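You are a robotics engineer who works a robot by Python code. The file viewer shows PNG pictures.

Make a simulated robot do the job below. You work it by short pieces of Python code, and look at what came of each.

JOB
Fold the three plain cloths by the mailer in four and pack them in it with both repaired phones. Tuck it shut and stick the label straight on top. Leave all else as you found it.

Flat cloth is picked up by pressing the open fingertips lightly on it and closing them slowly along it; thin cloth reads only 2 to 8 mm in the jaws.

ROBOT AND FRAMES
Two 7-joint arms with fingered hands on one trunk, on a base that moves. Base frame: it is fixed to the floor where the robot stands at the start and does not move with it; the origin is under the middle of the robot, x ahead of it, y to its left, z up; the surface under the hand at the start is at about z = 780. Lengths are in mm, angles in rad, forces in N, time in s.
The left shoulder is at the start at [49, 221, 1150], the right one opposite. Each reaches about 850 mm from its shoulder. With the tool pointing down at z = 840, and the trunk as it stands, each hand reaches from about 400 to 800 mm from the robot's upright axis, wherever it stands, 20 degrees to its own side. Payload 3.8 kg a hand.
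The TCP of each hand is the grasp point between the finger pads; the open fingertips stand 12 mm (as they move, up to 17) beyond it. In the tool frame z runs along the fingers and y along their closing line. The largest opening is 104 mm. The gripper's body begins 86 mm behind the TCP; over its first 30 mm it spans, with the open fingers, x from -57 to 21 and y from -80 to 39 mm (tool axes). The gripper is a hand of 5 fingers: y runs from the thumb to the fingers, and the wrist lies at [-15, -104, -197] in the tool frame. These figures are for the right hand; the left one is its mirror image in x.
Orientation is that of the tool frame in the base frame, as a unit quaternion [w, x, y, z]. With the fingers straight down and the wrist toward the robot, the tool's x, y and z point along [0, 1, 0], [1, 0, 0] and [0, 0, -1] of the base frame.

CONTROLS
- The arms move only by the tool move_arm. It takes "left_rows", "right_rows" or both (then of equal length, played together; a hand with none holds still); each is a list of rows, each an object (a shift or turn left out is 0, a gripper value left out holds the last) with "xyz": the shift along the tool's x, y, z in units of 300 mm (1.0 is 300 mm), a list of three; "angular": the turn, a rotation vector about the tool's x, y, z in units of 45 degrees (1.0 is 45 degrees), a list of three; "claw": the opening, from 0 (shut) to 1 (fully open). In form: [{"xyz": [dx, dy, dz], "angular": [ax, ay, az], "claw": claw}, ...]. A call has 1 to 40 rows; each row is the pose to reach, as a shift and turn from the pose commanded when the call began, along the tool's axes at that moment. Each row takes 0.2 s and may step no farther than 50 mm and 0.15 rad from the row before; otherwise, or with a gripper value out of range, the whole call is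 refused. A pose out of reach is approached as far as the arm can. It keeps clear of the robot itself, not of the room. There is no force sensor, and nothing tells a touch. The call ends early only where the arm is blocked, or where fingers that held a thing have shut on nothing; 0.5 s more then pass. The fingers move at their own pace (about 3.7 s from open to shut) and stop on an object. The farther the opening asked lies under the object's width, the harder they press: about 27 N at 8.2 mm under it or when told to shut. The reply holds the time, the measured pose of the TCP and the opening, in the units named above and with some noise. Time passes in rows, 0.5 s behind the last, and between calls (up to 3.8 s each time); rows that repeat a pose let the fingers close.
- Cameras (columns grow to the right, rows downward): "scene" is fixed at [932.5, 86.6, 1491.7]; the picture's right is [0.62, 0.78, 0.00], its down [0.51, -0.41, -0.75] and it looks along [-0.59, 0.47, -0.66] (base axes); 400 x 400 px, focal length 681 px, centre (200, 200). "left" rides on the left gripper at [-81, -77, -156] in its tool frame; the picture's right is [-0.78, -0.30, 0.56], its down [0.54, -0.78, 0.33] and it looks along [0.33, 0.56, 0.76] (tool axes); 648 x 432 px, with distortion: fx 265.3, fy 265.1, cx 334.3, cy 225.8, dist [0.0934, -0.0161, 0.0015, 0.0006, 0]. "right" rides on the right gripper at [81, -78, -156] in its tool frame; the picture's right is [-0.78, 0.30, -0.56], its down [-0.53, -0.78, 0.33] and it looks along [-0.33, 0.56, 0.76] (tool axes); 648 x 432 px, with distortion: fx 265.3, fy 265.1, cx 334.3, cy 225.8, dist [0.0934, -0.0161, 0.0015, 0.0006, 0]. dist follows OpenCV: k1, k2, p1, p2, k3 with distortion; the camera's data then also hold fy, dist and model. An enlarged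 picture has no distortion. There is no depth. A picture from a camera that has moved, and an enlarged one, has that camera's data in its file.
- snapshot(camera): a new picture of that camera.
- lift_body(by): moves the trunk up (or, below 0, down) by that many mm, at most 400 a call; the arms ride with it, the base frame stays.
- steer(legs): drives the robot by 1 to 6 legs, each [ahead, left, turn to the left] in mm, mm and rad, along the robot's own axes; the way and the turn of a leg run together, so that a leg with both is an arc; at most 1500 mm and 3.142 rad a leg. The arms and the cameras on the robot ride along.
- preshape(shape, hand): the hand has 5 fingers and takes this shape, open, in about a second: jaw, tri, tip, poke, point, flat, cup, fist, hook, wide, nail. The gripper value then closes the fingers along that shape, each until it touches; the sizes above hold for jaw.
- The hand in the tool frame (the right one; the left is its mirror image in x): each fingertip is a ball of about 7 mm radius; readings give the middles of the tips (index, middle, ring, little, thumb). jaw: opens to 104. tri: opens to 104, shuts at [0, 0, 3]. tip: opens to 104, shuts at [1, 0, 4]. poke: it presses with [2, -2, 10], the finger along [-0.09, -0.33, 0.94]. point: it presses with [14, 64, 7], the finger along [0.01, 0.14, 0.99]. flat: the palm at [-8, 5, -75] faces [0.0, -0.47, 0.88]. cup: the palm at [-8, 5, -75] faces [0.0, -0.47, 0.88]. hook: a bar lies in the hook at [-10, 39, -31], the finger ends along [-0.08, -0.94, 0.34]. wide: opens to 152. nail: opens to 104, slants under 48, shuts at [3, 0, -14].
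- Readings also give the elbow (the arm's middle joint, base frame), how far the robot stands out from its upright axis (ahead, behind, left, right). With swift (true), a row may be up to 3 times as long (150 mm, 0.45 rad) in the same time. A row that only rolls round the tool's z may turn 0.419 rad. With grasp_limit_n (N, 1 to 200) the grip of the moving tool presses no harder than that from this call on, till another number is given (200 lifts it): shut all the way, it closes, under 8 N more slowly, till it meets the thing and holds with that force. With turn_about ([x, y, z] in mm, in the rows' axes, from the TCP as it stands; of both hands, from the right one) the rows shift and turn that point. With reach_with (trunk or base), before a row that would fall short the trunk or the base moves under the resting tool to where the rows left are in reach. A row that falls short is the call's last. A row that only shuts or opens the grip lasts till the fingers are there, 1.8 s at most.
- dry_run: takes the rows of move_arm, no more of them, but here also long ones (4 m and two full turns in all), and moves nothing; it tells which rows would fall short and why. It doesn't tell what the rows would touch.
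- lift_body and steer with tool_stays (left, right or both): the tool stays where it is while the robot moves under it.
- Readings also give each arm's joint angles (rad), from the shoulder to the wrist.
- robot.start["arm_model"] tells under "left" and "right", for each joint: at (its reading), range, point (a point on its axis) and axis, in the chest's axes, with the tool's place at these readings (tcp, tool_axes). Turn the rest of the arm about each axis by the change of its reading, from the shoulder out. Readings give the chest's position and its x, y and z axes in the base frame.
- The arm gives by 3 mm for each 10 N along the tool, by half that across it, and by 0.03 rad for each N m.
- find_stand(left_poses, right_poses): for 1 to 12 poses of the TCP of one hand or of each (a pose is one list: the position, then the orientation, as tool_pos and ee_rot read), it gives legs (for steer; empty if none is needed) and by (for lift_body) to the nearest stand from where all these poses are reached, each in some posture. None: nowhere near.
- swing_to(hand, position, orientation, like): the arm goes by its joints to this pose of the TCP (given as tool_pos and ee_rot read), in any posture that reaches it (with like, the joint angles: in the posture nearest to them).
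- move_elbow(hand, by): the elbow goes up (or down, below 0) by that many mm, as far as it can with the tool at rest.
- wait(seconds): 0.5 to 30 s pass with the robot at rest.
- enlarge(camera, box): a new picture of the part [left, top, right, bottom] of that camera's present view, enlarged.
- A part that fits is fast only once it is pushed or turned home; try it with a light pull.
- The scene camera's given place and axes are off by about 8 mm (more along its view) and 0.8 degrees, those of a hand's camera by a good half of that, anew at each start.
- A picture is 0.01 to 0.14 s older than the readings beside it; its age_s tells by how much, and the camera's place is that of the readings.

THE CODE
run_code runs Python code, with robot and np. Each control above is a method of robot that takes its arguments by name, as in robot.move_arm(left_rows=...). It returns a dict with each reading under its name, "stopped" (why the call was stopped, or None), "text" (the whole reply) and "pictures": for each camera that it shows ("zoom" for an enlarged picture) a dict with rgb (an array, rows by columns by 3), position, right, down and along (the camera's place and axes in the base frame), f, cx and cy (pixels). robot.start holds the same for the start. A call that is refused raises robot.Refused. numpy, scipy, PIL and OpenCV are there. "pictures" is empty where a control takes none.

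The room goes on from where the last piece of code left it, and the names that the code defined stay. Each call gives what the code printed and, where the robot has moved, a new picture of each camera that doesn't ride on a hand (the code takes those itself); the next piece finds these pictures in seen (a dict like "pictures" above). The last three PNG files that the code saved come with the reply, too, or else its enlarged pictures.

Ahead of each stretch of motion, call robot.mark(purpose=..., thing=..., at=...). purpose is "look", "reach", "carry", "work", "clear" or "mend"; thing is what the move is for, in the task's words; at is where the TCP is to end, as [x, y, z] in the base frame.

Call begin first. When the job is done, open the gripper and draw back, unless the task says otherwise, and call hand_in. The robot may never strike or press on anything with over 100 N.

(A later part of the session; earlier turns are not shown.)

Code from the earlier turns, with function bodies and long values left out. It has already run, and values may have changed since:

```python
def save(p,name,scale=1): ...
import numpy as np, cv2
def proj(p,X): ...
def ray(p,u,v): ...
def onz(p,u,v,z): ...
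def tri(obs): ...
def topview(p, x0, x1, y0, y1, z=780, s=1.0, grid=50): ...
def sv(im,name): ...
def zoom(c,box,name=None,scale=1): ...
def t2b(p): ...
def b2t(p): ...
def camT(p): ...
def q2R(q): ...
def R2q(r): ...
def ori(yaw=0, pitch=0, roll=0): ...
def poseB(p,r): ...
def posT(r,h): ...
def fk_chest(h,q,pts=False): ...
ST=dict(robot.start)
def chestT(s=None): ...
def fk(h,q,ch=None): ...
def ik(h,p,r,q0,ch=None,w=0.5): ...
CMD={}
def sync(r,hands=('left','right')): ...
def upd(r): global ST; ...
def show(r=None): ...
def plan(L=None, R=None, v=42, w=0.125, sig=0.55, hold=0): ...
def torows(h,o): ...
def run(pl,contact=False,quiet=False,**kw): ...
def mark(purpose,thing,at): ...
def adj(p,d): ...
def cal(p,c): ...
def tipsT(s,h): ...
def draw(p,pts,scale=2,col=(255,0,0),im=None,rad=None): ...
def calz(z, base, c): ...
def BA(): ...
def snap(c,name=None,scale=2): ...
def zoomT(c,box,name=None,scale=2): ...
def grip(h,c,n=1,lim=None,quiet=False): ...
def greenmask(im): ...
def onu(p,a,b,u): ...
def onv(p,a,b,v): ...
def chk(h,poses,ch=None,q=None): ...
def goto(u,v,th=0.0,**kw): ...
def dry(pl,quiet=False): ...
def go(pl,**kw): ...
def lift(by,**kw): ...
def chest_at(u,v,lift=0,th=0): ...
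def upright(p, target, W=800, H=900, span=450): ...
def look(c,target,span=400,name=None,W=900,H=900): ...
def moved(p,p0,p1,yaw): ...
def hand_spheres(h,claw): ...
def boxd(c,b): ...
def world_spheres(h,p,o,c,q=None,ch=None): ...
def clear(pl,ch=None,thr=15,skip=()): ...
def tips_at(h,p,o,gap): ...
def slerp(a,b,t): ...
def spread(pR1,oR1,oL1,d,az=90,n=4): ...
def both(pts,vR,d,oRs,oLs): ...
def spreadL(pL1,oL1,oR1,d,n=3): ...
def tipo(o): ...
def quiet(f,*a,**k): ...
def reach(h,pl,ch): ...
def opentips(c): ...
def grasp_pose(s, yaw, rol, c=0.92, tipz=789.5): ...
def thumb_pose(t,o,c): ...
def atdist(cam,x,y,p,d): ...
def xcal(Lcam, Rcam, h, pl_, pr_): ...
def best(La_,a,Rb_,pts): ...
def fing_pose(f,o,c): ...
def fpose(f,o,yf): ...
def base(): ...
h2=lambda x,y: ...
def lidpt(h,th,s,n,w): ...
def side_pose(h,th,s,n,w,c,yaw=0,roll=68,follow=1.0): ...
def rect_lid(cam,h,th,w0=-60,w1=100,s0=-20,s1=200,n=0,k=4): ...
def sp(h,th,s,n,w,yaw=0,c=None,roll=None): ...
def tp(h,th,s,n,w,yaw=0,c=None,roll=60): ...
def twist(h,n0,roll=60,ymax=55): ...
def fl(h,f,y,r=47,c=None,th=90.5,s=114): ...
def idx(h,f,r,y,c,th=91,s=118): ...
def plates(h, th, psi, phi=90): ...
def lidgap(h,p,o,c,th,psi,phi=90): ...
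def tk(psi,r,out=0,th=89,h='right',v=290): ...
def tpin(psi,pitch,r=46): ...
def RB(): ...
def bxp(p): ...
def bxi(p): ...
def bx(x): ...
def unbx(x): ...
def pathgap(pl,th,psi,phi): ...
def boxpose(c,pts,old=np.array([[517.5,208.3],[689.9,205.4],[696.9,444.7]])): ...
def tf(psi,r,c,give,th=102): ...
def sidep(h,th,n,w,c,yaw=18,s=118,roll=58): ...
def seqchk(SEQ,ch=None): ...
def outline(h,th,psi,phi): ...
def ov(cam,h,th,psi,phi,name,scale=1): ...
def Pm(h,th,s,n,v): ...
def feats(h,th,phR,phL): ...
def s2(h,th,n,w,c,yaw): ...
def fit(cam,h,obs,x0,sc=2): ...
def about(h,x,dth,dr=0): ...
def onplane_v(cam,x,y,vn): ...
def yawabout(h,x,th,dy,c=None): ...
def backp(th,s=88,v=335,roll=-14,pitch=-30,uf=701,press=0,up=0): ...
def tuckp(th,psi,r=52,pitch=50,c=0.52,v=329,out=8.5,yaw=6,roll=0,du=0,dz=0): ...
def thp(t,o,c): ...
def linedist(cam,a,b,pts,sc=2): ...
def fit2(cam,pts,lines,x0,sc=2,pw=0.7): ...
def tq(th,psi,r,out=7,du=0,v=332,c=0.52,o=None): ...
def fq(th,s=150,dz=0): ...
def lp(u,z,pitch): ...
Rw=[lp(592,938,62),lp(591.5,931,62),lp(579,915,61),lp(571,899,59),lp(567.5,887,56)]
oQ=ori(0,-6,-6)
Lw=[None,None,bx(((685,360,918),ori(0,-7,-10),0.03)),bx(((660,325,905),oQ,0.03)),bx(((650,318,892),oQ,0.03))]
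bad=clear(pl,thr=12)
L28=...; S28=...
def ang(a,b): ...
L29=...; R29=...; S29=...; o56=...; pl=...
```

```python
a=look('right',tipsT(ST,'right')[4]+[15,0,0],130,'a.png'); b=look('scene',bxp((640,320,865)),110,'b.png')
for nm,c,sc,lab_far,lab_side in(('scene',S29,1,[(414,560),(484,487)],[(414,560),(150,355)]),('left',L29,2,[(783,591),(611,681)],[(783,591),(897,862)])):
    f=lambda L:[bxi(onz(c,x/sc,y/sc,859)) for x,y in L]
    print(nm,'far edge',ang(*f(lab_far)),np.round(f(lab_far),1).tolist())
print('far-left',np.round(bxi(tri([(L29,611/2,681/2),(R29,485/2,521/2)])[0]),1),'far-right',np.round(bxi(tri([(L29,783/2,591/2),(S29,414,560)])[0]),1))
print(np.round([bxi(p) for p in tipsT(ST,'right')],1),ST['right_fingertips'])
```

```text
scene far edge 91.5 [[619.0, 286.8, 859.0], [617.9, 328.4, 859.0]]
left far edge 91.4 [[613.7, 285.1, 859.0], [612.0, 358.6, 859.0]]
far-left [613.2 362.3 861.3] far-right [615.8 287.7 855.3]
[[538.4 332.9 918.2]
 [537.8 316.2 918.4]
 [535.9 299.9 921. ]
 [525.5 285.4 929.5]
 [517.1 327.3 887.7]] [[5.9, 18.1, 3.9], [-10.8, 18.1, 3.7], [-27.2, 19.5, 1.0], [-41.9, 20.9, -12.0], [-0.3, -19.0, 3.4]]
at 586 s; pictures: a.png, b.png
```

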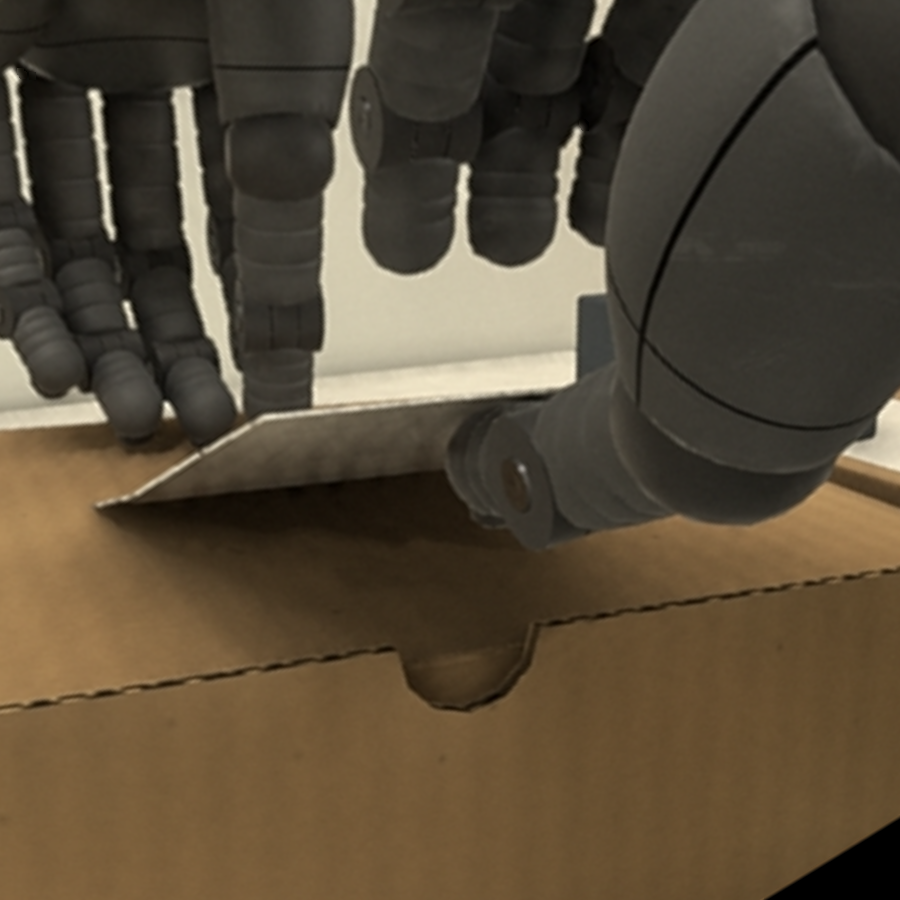

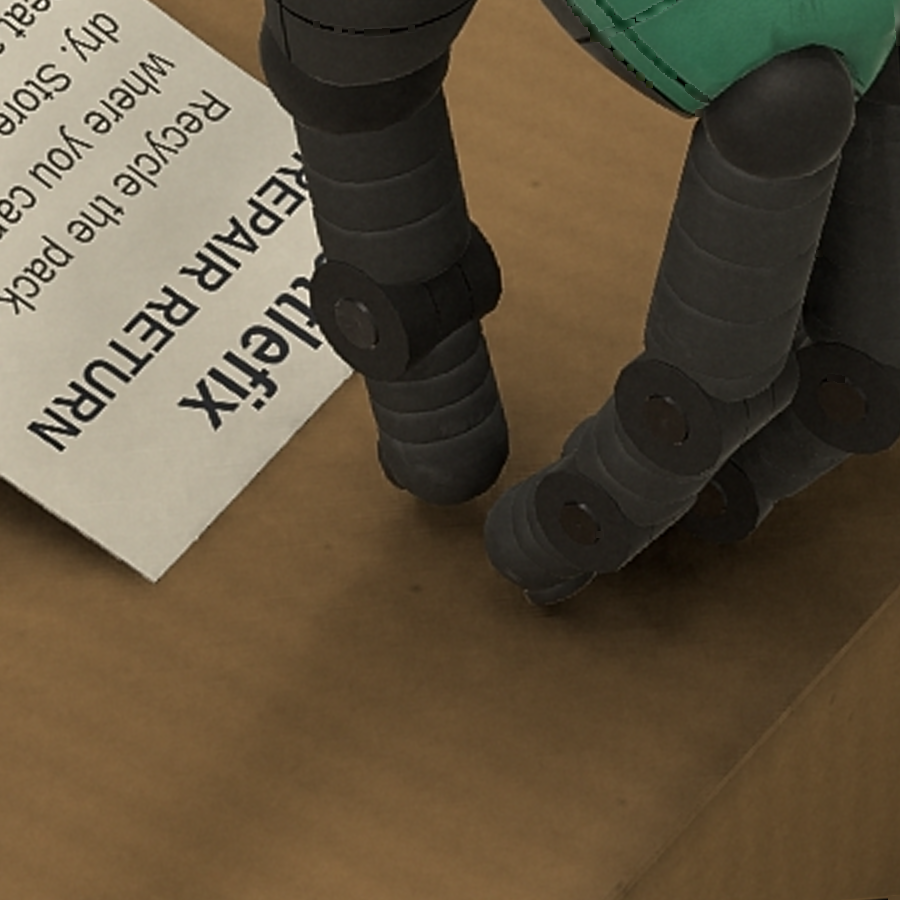

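```python
oQ=ori(0,-1,-4)
o58=ori(-3.6,56,0)
mark('mend','label',bxp((566,334.5,887)))
pl=plan(L=[bx(((640,316,886),oQ,0.2,4))],R=[bx(((520.5,327.3,892.5),o56,0.0,4))],v=8,sig=0.4)
if not clear(pl,thr=12) and dry(pl):
    run(pl,quiet=True); grip('right',0.0,1,12)
    pl=plan(R=[bx(((545,331.5,892),ori(-2.8,56,0),0.0)),bx(((566,334.5,887),o58,0.0))],v=10,sig=0.5)
    pathgap(pl,0,90,90)
    if not clear(pl,thr=10) and dry(pl):
        run(pl)
        R30=snap('right','r30.png'); S30=look('scene',bxp((605,327,870)),300,'s30.png'); L30=snap('left','l30.png')
```

```text
clearance (mm,row,sphere): ok
dry 6 rows: every row is in reach
right gap 10.4 dp [ 0.   0.3 -0.1] [[6.1, 9.9, 3.4], [-11.1, 11.8, 3.5], [-28.1, 10.1, 1.1], [-42.3, 11.0, -11.6], [1.6, -0.8, -1.5]] t 588.3 None
right {'panel': (5, 6, 16), 'tuck': (11, 0, 16), 'wallF': (15, 0, 16)}
clearance (mm,row,sphere): ok
dry 7 rows: every row is in reach
left p [652.1 320.4 885.9] y [ 0.98 -0.2  -0.02] z [-0.03 -0.07 -1.  ] gap 21.1 q [ 1.51  0.64 -1.51  1.64  0.96 -1.05  0.94] elb [ 355.  626. 1104.]
right p [583.7 353.  886.8] y [ 0.54 -0.15  0.83] z [ 0.8  -0.22 -0.56] gap 9.6 q [ 0.84 -0.04 -1.46  1.44 -0.93 -1.7   1.56] elb [302.  75. 932.]
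t 590.1 base [ 64.3 253.7] 0.009 chest [  72.  252. 1157.] bow 7.8 [-230.0, 226.0] stopped None
at 590 s; pictures: scene, r30.png, s30.png, l30.png
```

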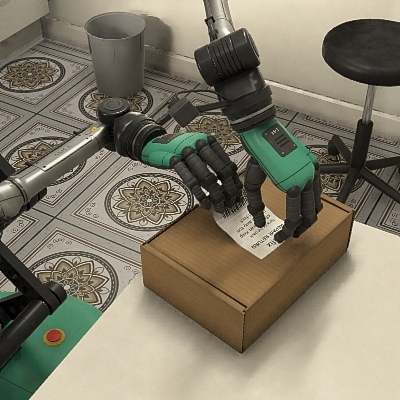

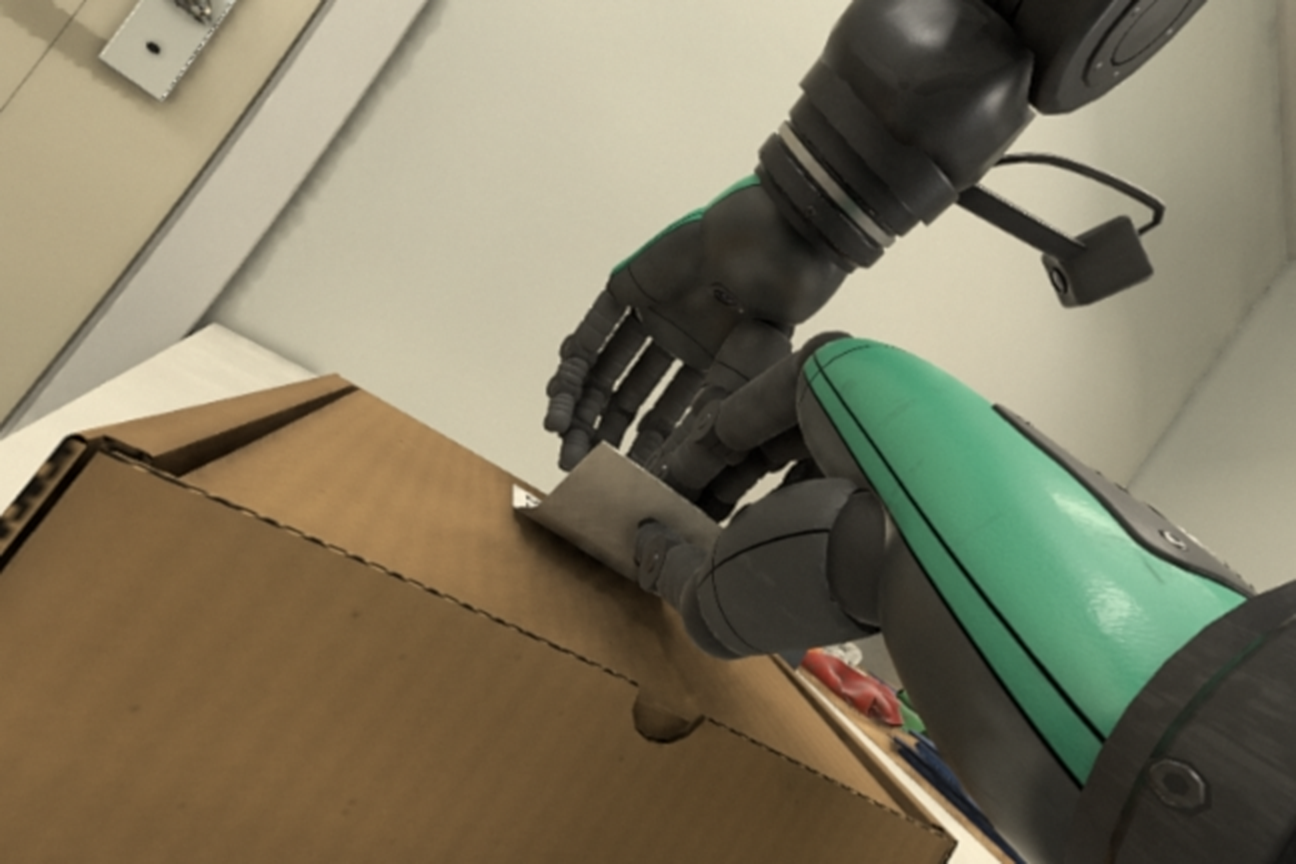

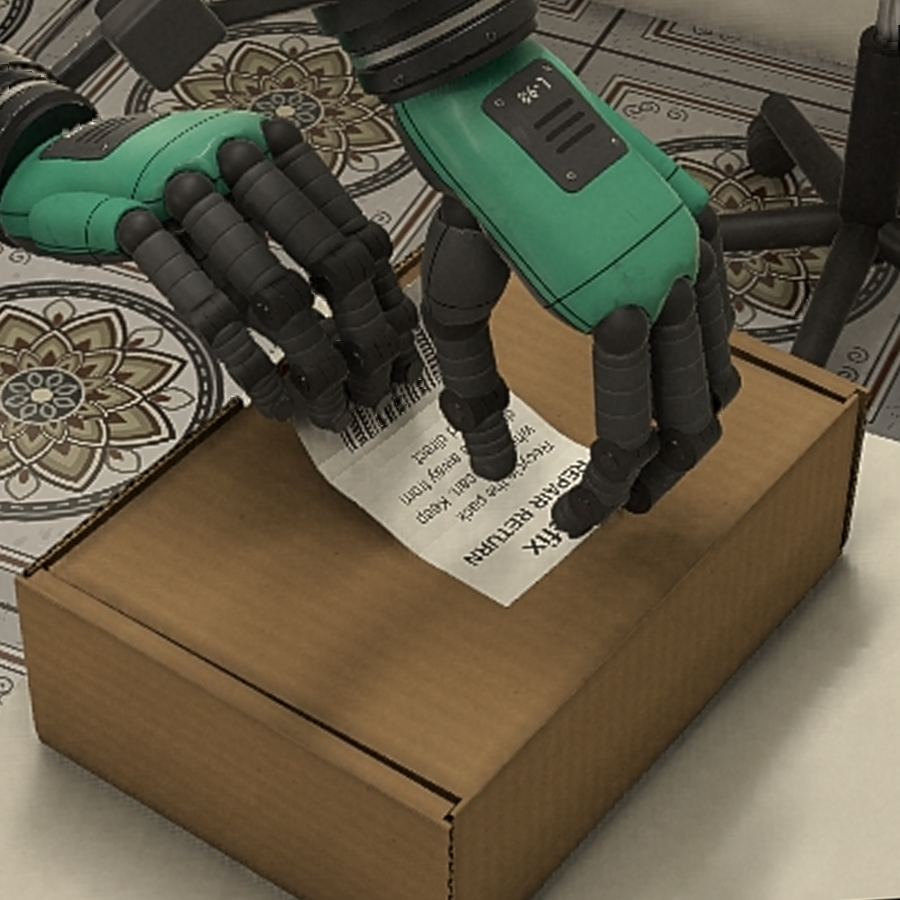

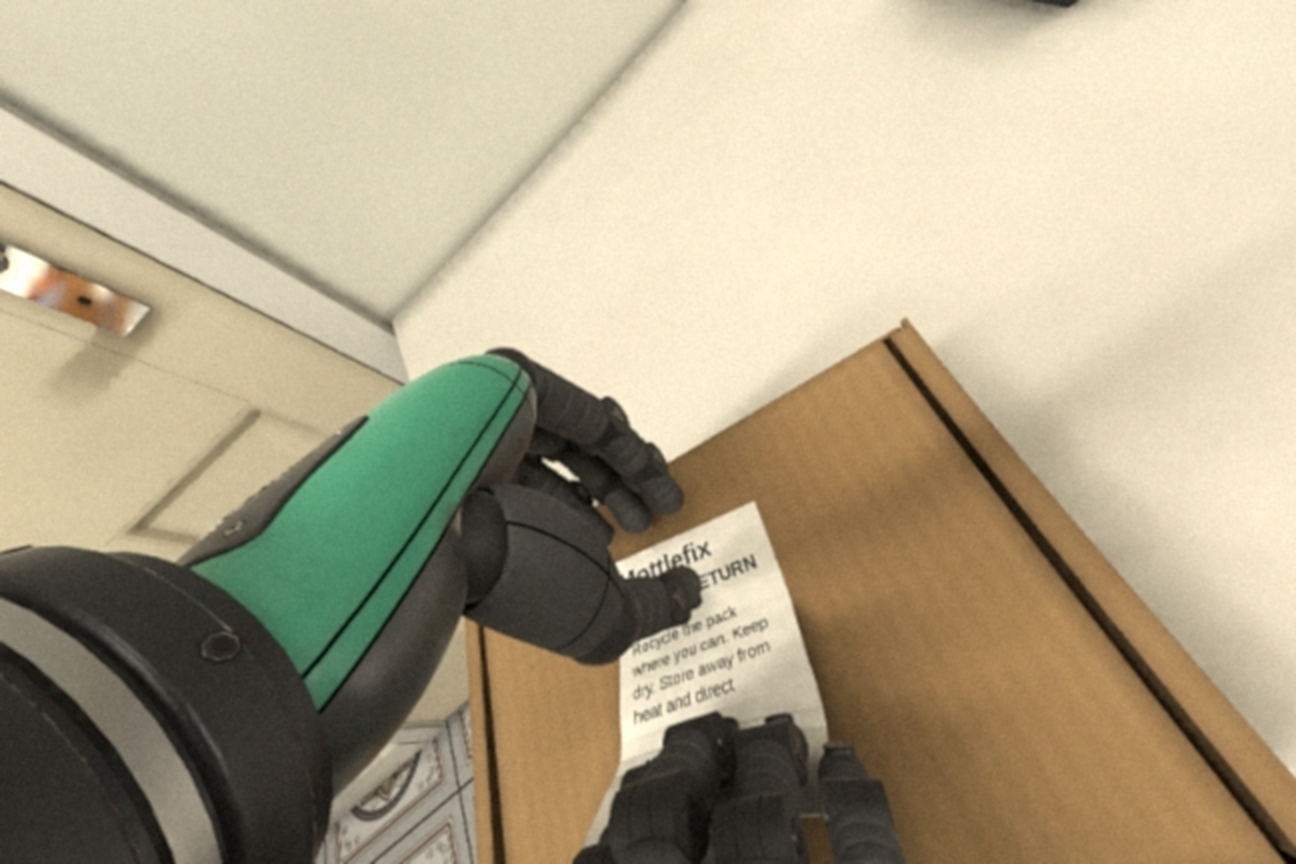

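```python
for nm,c,sc,lab_far,lab_side,box_back,box_side in(('scene',S30,1,[(508,607),(580,538)],[(508,607),(415,554)],[(460,813),(858,398)],[(452,822),(17,578)]),
                                                  ('left',L30,2,[(754,501),(620,561)],[(754,501),(795,612)],[(885,337),(672,461)],[(907,320),(1290,762)])):
    f=lambda L:[bxi(onz(c,x/sc,y/sc,859)) for x,y in L]
    print(nm,'far edge',ang(*f(lab_far)),'box back',ang(*f(box_back)),'| side',ang(*f(lab_side)),'box side',ang(*f(box_side)),'corner',np.round(f(lab_far)[0],1),np.round(f(box_back)[0],1),np.round(f(box_side)[0],1))
print(np.round([bxi(p) for p in tipsT(ST,'left')],1)); print(np.round([bxi(p) for p in tipsT(ST,'right')],1))
a=look('left',bxp((640,320,860)),150,'a.png'); b=look('scene',bxp((625,320,865)),150,'b.png')
```

```text
scene far edge 87.8 box back 88.5 | side 176.3 box side 179.2 corner [656.  286.7 859. ] [692.3 208.2 859. ] [692.3 204.  859. ]
left far edge 84.7 box back 88.8 | side 175.4 box side 179.6 corner [650.3 285.1 859. ] [685.  210.5 859. ] [686.5 200.8 859. ]
[[656.7 309.2 882.4]
 [657.7 327.  880.9]
 [657.9 344.  883.5]
 [659.1 359.6 894.3]
 [622.8 317.  882.9]]
[[574.5 339.  893.5]
 [574.2 323.1 894.6]
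 [568.9 305.6 892.6]
 [559.6 291.7 901.7]
 [564.9 336.1 887. ]]
at 590 s; pictures: a.png, b.png
```

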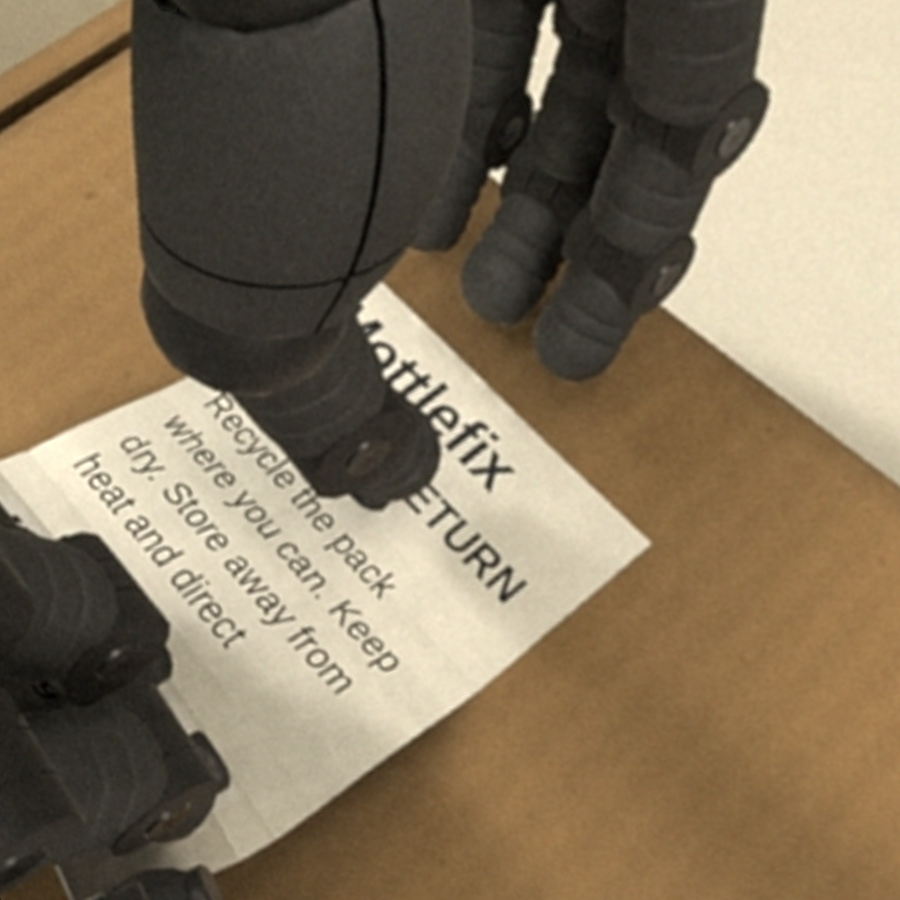

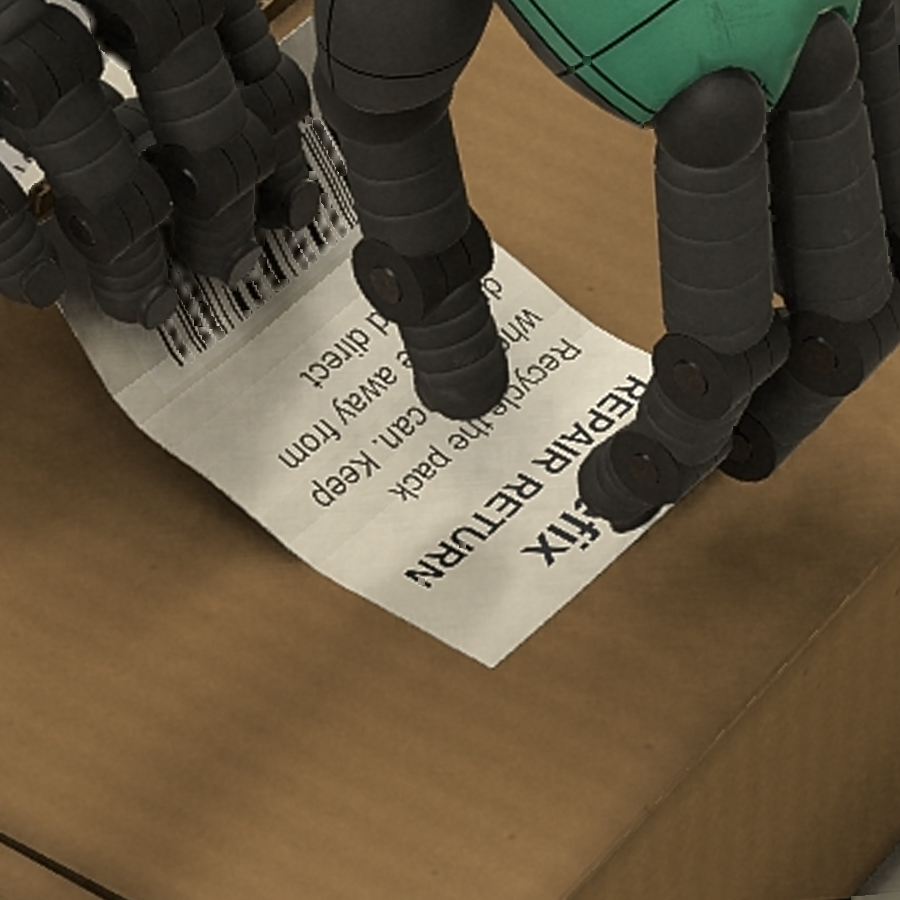

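```python
for nm,c,far_,side_,back_ in(('left',a,[(651,543),(386,284)],[(651,543),(480,690)],[(900,487),(660,306)]),('scene',b,[(492,668),(715,475)],[(492,668),(330,579)],[(565,898),(900,555)])):
    f=lambda L:[bxi(onz(c,x,y,859)) for x,y in L]
    print(nm,'far',ang(*f(far_)),'side',ang(*f(side_)),'box back',ang(*f(back_)),np.round(f(far_),1).tolist())
```

```text
left far 84.5 side 175.8 box back 89.2 [[650.6, 285.1, 859.0], [657.1, 352.7, 859.0]]
scene far 84.3 side 176.5 box back 87.4 [[655.7, 286.6, 859.0], [661.6, 345.1, 859.0]]
at 590 s; pictures: none, as the robot has not moved
```

```python
o58=ori(0.0,56,0)
pl=plan(R=[bx(((571,332,886.5),o58,0.0))],L=[bx(((631,315,875),oQ,0.13))],v=4,w=0.03,sig=0.5)
pathgap(pl,0,90,90)
if not clear(pl,thr=6) and dry(pl):
    mark('mend','label',pl['right'][-1][0]); run(pl)
    a=look('left',bxp((640,320,860)),150,'a.png'); b=look('scene',bxp((625,320,865)),150,'b.png')
    print(np.round([bxi(p) for p in tipsT(ST,'left')],1))
```

```text
left {'panel': (3, 4, 4), 'wallB': (28, 0, 4)}
right {'panel': (5, 0, 16), 'tuck': (14, 0, 17), 'wallF': (17, 4, 18)}
clearance (mm,row,sphere): ok
dry 6 rows: every row is in reach
left p [642.9 320.8 874.6] y [ 0.98 -0.2  -0.02] z [-0.03 -0.07 -1.  ] gap 14.1 q [ 1.49  0.66 -1.52  1.67  0.93 -1.05  0.97] elb [ 351.  630. 1099.]
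right p [587.9 350.  886.4] y [ 0.55 -0.11  0.83] z [ 0.81 -0.17 -0.56] gap 9.6 q [ 0.84  0.02 -1.46  1.5  -0.92 -1.64  1.56] elb [305.  57. 932.]
t 591.7 base [ 64.3 253.7] 0.009 chest [  72.  252. 1157.] bow 7.8 [-230.0, 226.0] stopped None
[[645.  308.  871.6]
 [644.2 324.6 869.2]
 [644.5 342.7 873.1]
 [646.6 357.3 883.6]
 [619.1 314.5 872.2]]
at 592 s; pictures: scene, a.png, b.png
```

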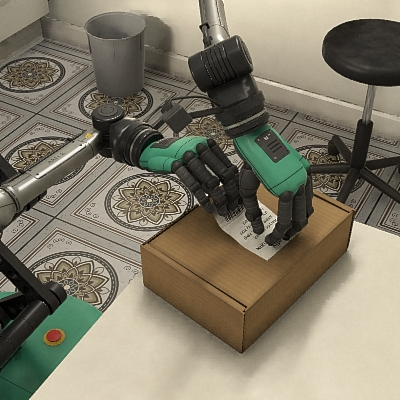

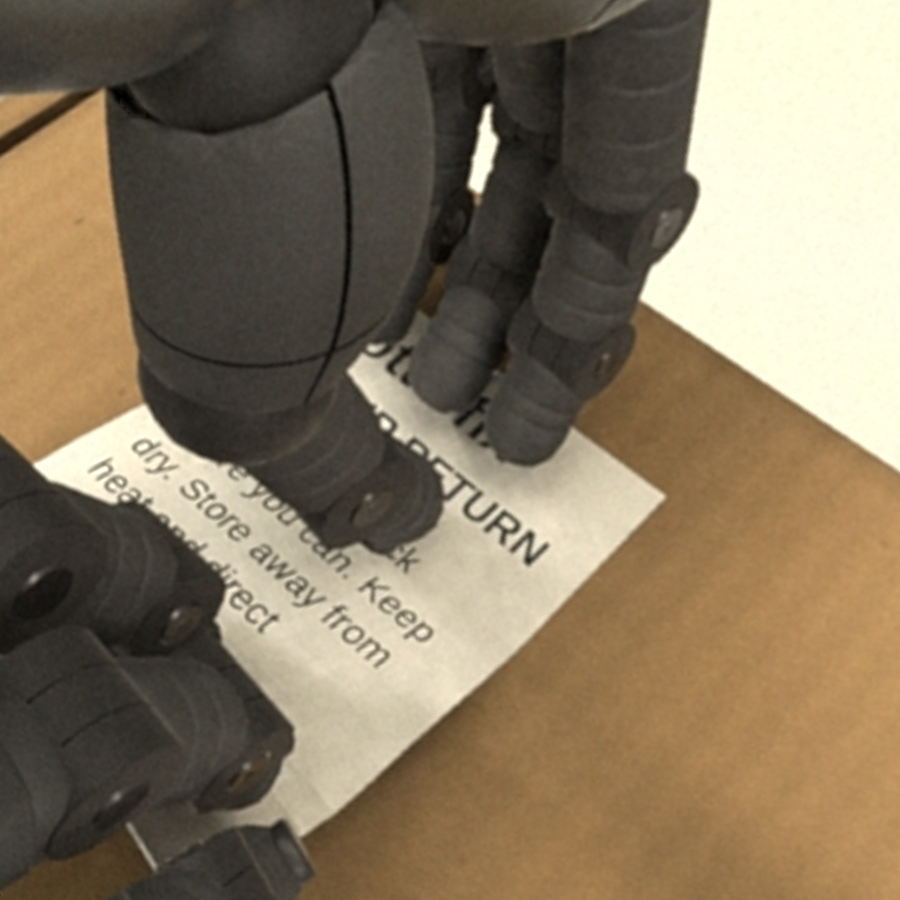

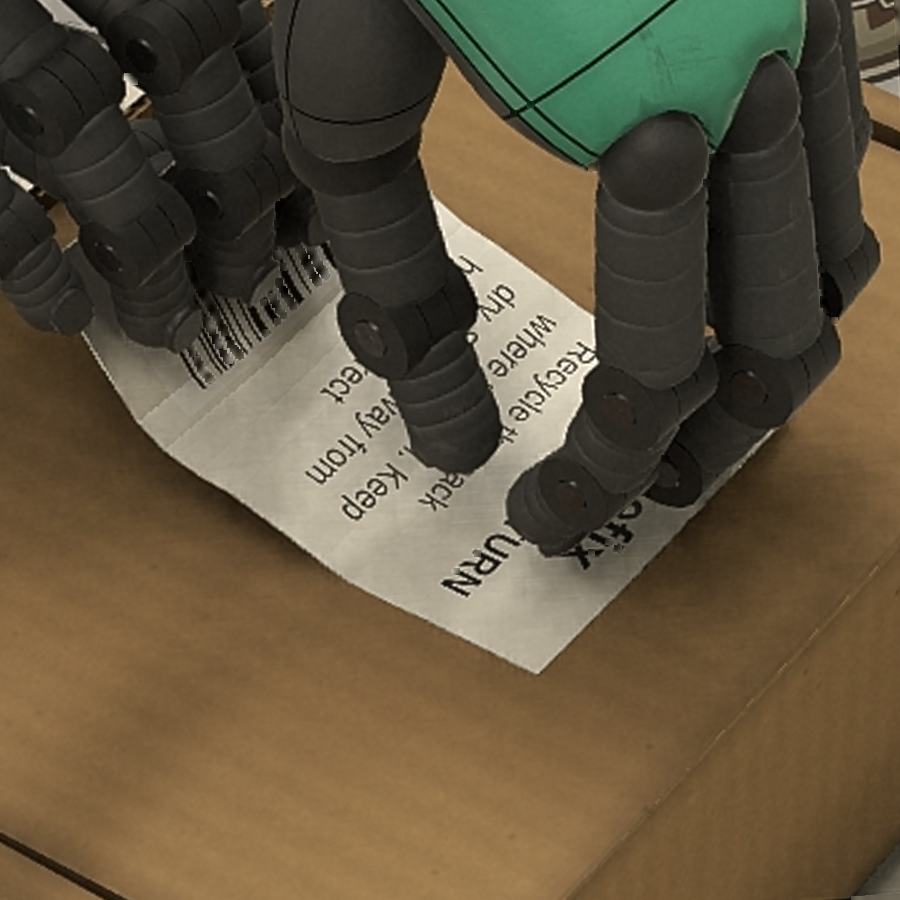

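```python
errs=[]
for nm,c,far_,side_,back_ in(('left',a,[(666,496),(420,311)],[(666,496),(512,657)],[(900,472),(642,301)]),('scene',b,[(539,675),(775,432)],[(539,675),(358,585)],[(565,898),(900,555)])):
    f=lambda L:[bxi(onz(c,x,y,859)) for x,y in L]
    print(nm,'far',ang(*f(far_)),'side',ang(*f(side_)),'box back',ang(*f(back_)),np.round(f(far_),1).tolist()); errs.append(ang(*f(far_))-88.8)
if abs(np.mean(errs))<1.8:
    pl=plan(L=[bx(((631,315,862),oQ,0.13))],v=3.5,sig=0.45,hold=2)
    if dry(pl):
        mark('work','label',pl['left'][-1][0]); run(pl,contact=True)
        print(np.round([bxi(p) for p in tipsT(ST,'left')],1), np.round(posT(ST,'left')[0]-CMD['left'][0],1),ST['left_fingertips'])
        a=look('left',bxp((640,320,860)),150,'a.png'); b=look('scene',bxp((605,320,865)),220,'b.png'); R31=snap('right','r31.png')
```

```text
left far 88.0 side 179.2 box back 89.1 [[657.2, 288.0, 859.0], [659.2, 344.3, 859.0]]
scene far 88.7 side 179.1 box back 87.4 [[662.9, 289.6, 859.0], [664.4, 359.7, 859.0]]
dry 8 rows: every row is in reach
left off by [ 0.8 -0.8  6.4] 0.005
left p [643.9 320.3 868.4] y [ 0.98 -0.2  -0.02] z [-0.03 -0.07 -1.  ] gap 14.8 q [ 1.48  0.65 -1.54  1.66  0.92 -1.02  0.98] elb [ 351.  629. 1099.]
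right p [587.4 350.  886.5] y [ 0.55 -0.11  0.83] z [ 0.81 -0.17 -0.56] gap 9.2 q [ 0.84  0.02 -1.46  1.5  -0.92 -1.64  1.56] elb [304.  58. 933.]
t 593.9 base [ 64.3 253.7] 0.009 chest [  70.  252. 1158.] bow 7.7 [-230.0, 226.0] stopped None
[[646.1 307.7 865.5]
 [645.4 325.9 864.2]
 [645.6 342.4 867. ]
 [647.7 357.  877.4]
 [617.4 313.7 866.6]] [ 0.8 -0.8  6.4] [[-6.4, 14.2, 3.2], [11.8, 13.5, 3.1], [28.1, 13.6, -0.8], [41.9, 15.4, -12.3], [-0.6, -14.5, 2.1]]
at 594 s; pictures: scene, a.png, b.png, r31.png
```

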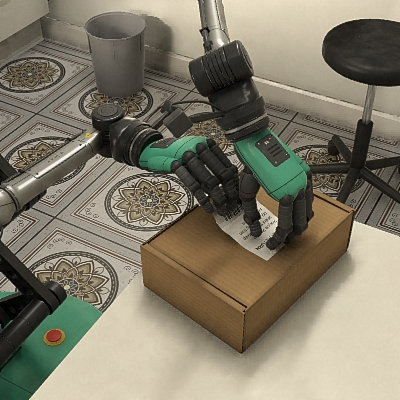

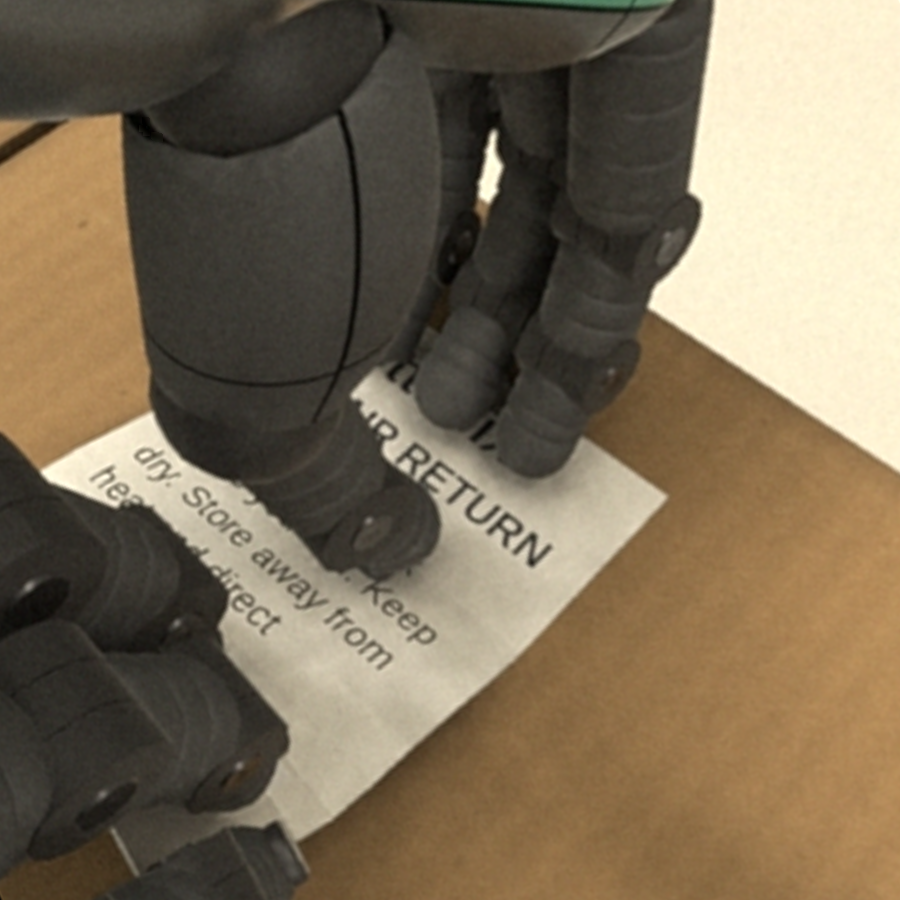

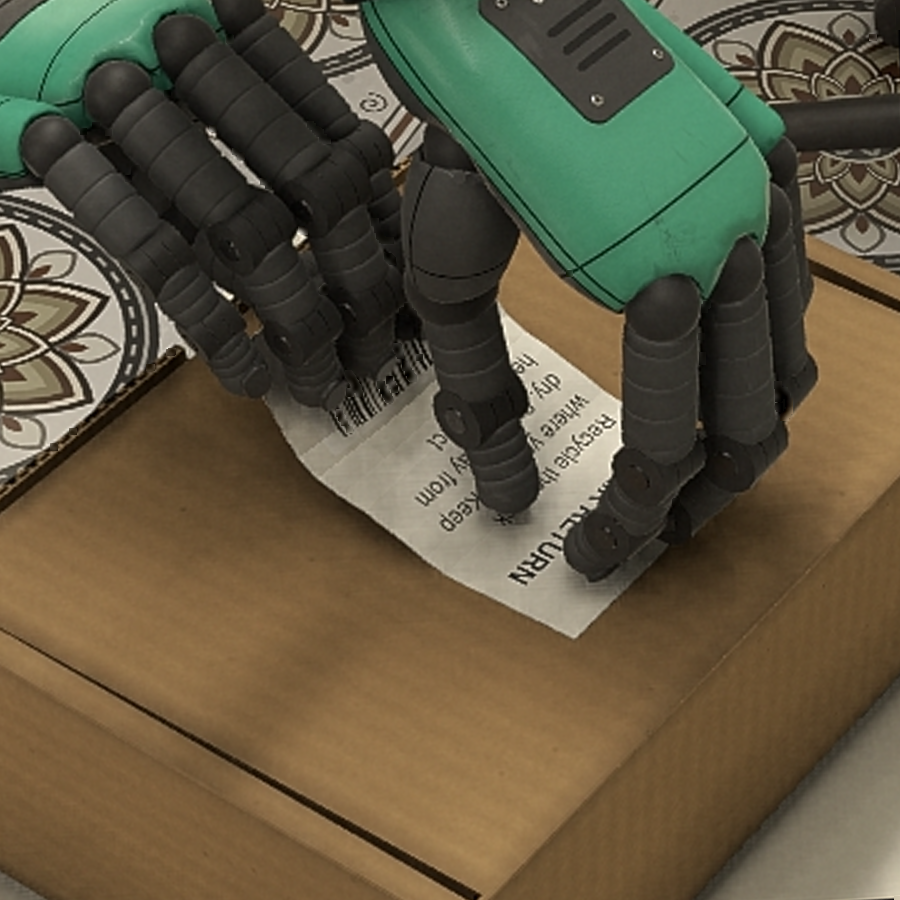

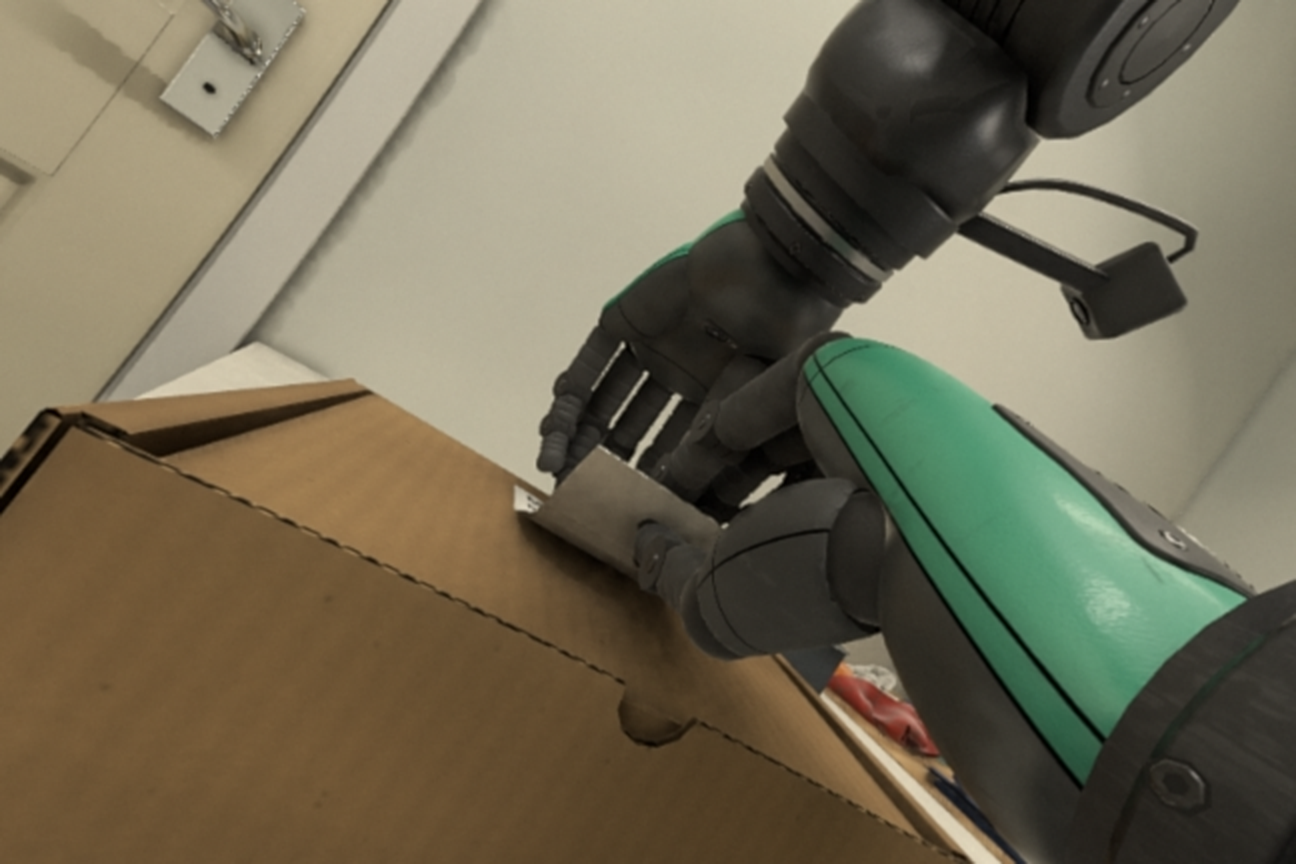

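```python
pl=plan(R=[bx(((568,332,893),o58,0.17,4)),bx(((553,332,894),o58,0.22)),bx(((533,331,897),o58,0.22))],v=[5,6,9],sig=0.45)
pathgap(pl,0,90,90); bad=clear(pl,thr=4)
if not bad and dry(pl):
    mark('clear','label',pl['right'][-1][0]); run(pl)
    R32=snap('right','r32.png'); b=look('scene',bxp((605,320,865)),220,'b.png'); L32=snap('left','l32.png')
```

```text
right {'panel': (3, 6, 16), 'tuck': (6, 9, 16), 'wallF': (10, 9, 16)}
clearance (mm,row,sphere): {'hands': (2, 4, (18, 4))}
at 594 s; pictures: none, as the robot has not moved
```

```python
pl=plan(R=[bx(((563,332,893),o58,0.16,4)),bx(((550,332,895),o58,0.22)),bx(((532,331,898),o58,0.22))],v=[5,6,9],sig=0.45)
pathgap(pl,0,90,90); bad=clear(pl,thr=4)
if not bad and dry(pl):
    mark('clear','label',pl['right'][-1][0]); run(pl)
    R32=snap('right','r32.png'); b=look('scene',bxp((605,320,865)),220,'b.png'); L32=snap('left','l32.png')
```

```text
right {'panel': (4, 2, 16), 'tuck': (7, 8, 16), 'wallF': (11, 8, 16)}
clearance (mm,row,sphere): ok
dry 10 rows: every row is in reach
left p [643.2 320.1 868. ] y [ 0.98 -0.2  -0.01] z [-0.02 -0.06 -1.  ] gap 14.1 q [ 1.48  0.65 -1.54  1.66  0.91 -1.02  0.98] elb [ 351.  629. 1099.]
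right p [549.8 356.5 898.1] y [ 0.54 -0.12  0.83] z [ 0.81 -0.17 -0.56] gap 21.8 q [ 0.8   0.01 -1.49  1.59 -0.97 -1.72  1.51] elb [295.  59. 925.]
t 597.1 base [ 64.3 253.7] 0.009 chest [  70.  252. 1158.] bow 7.6 [-230.0, 226.0] stopped None
at 597 s; pictures: scene, r32.png, b.png, l32.png
```

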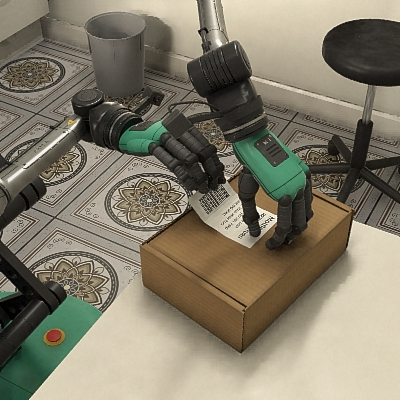

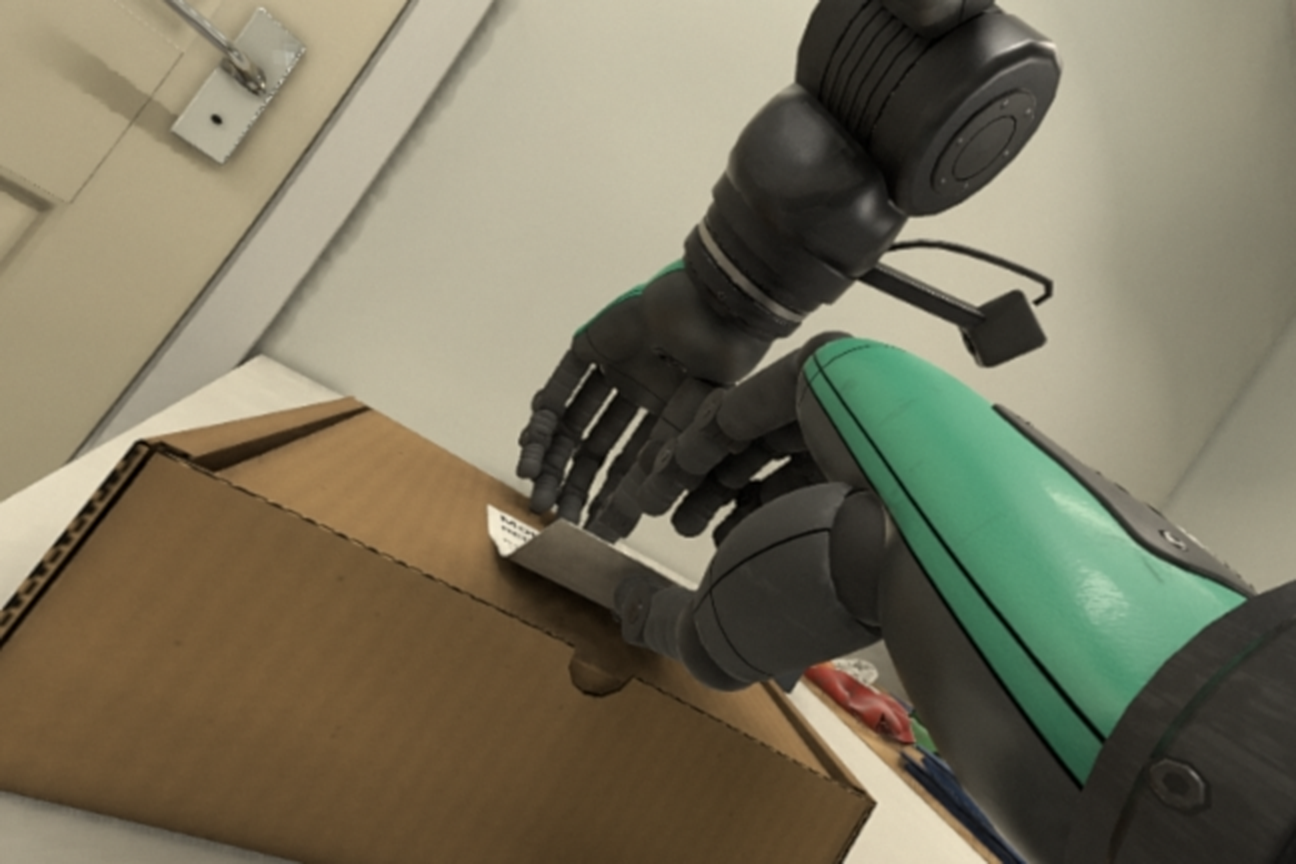

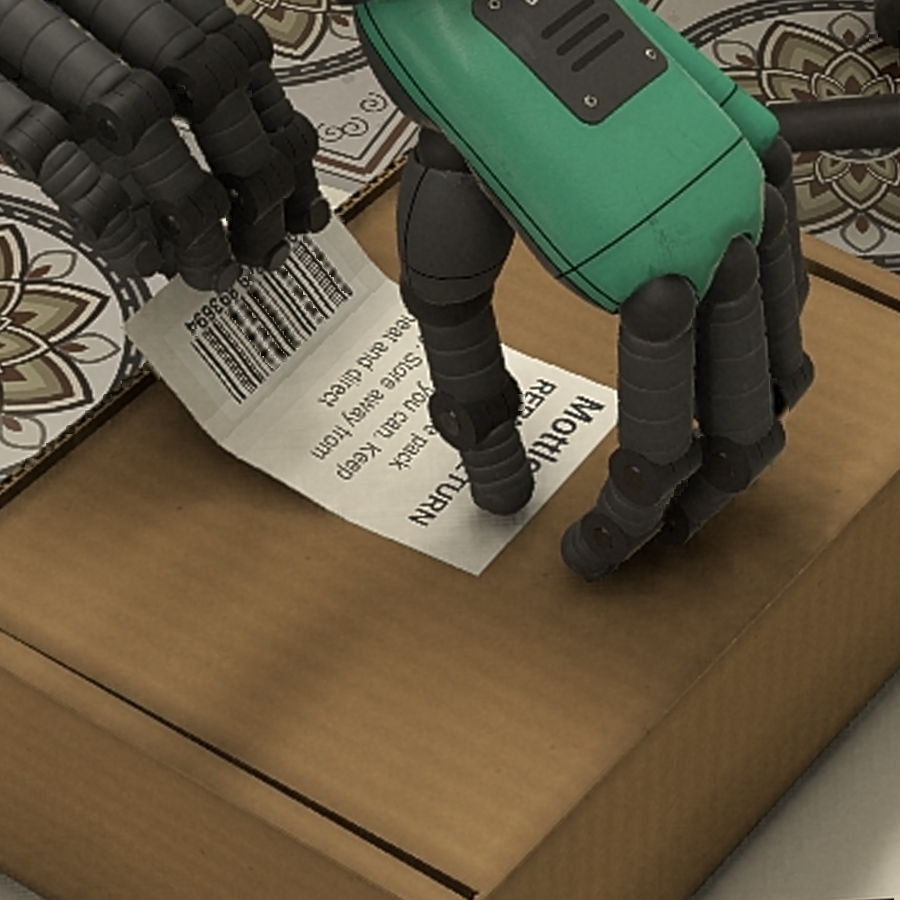

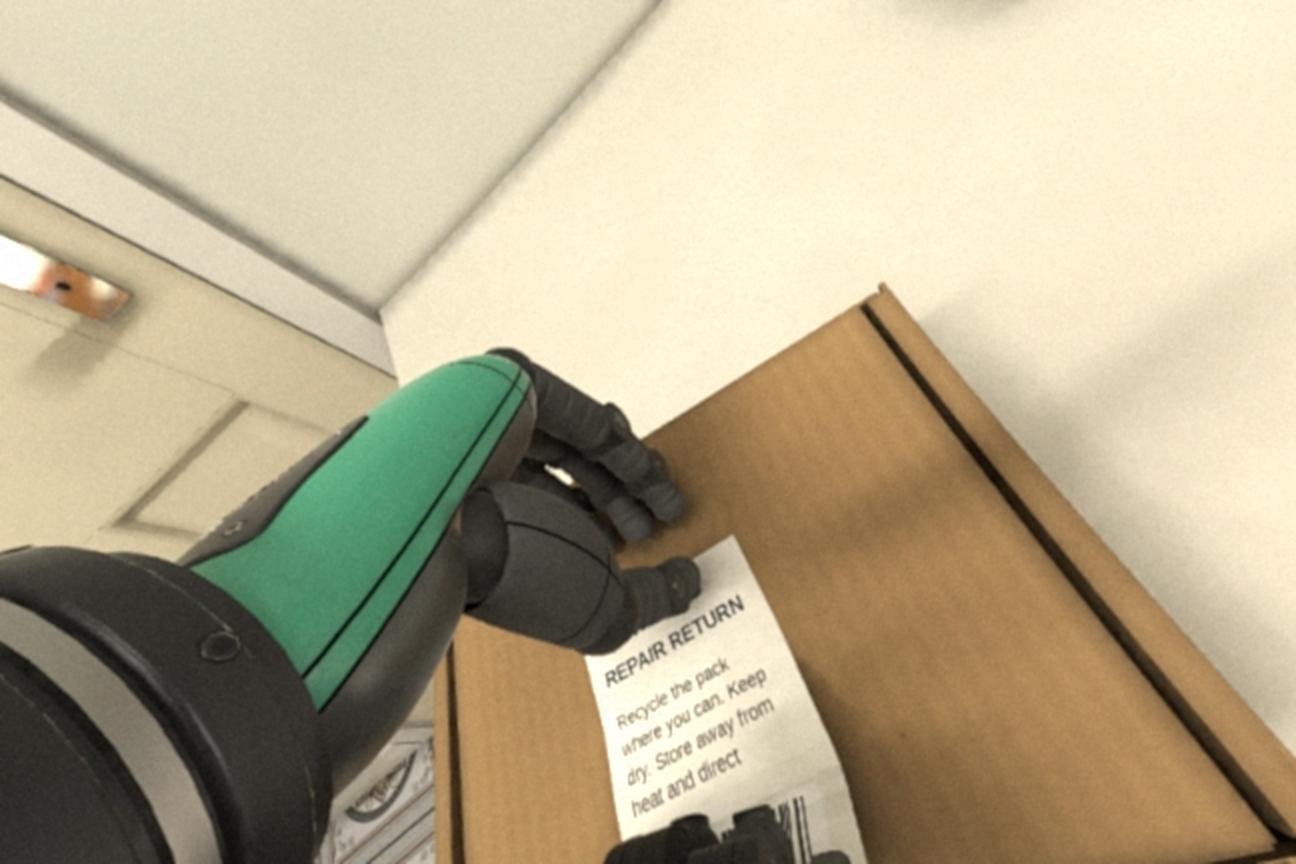

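```python
a=look('right',tipsT(ST,'left')[1]+[0,5,-3],75,'a.png'); b=look('scene',tipsT(ST,'left')[0]+[-10,0,-3],70,'b.png'); c=look('right',tipsT(ST,'right')[4]+[5,0,0],70,'c.png')
print(np.round([bxi(p) for p in tipsT(ST,'left')],1)); print(np.round([bxi(p) for p in tipsT(ST,'right')],1))
```

```text
[[645.6 307.4 865.1]
 [644.9 325.6 864. ]
 [645.  342.1 866.7]
 [647.  356.7 877.2]
 [616.2 313.3 865.4]]
[[545.9 337.3 910.6]
 [546.4 319.9 910.7]
 [543.9 303.5 913.7]
 [533.9 288.2 921.7]
 [525.4 331.1 881.2]]
at 597 s; pictures: a.png, b.png, c.png
```

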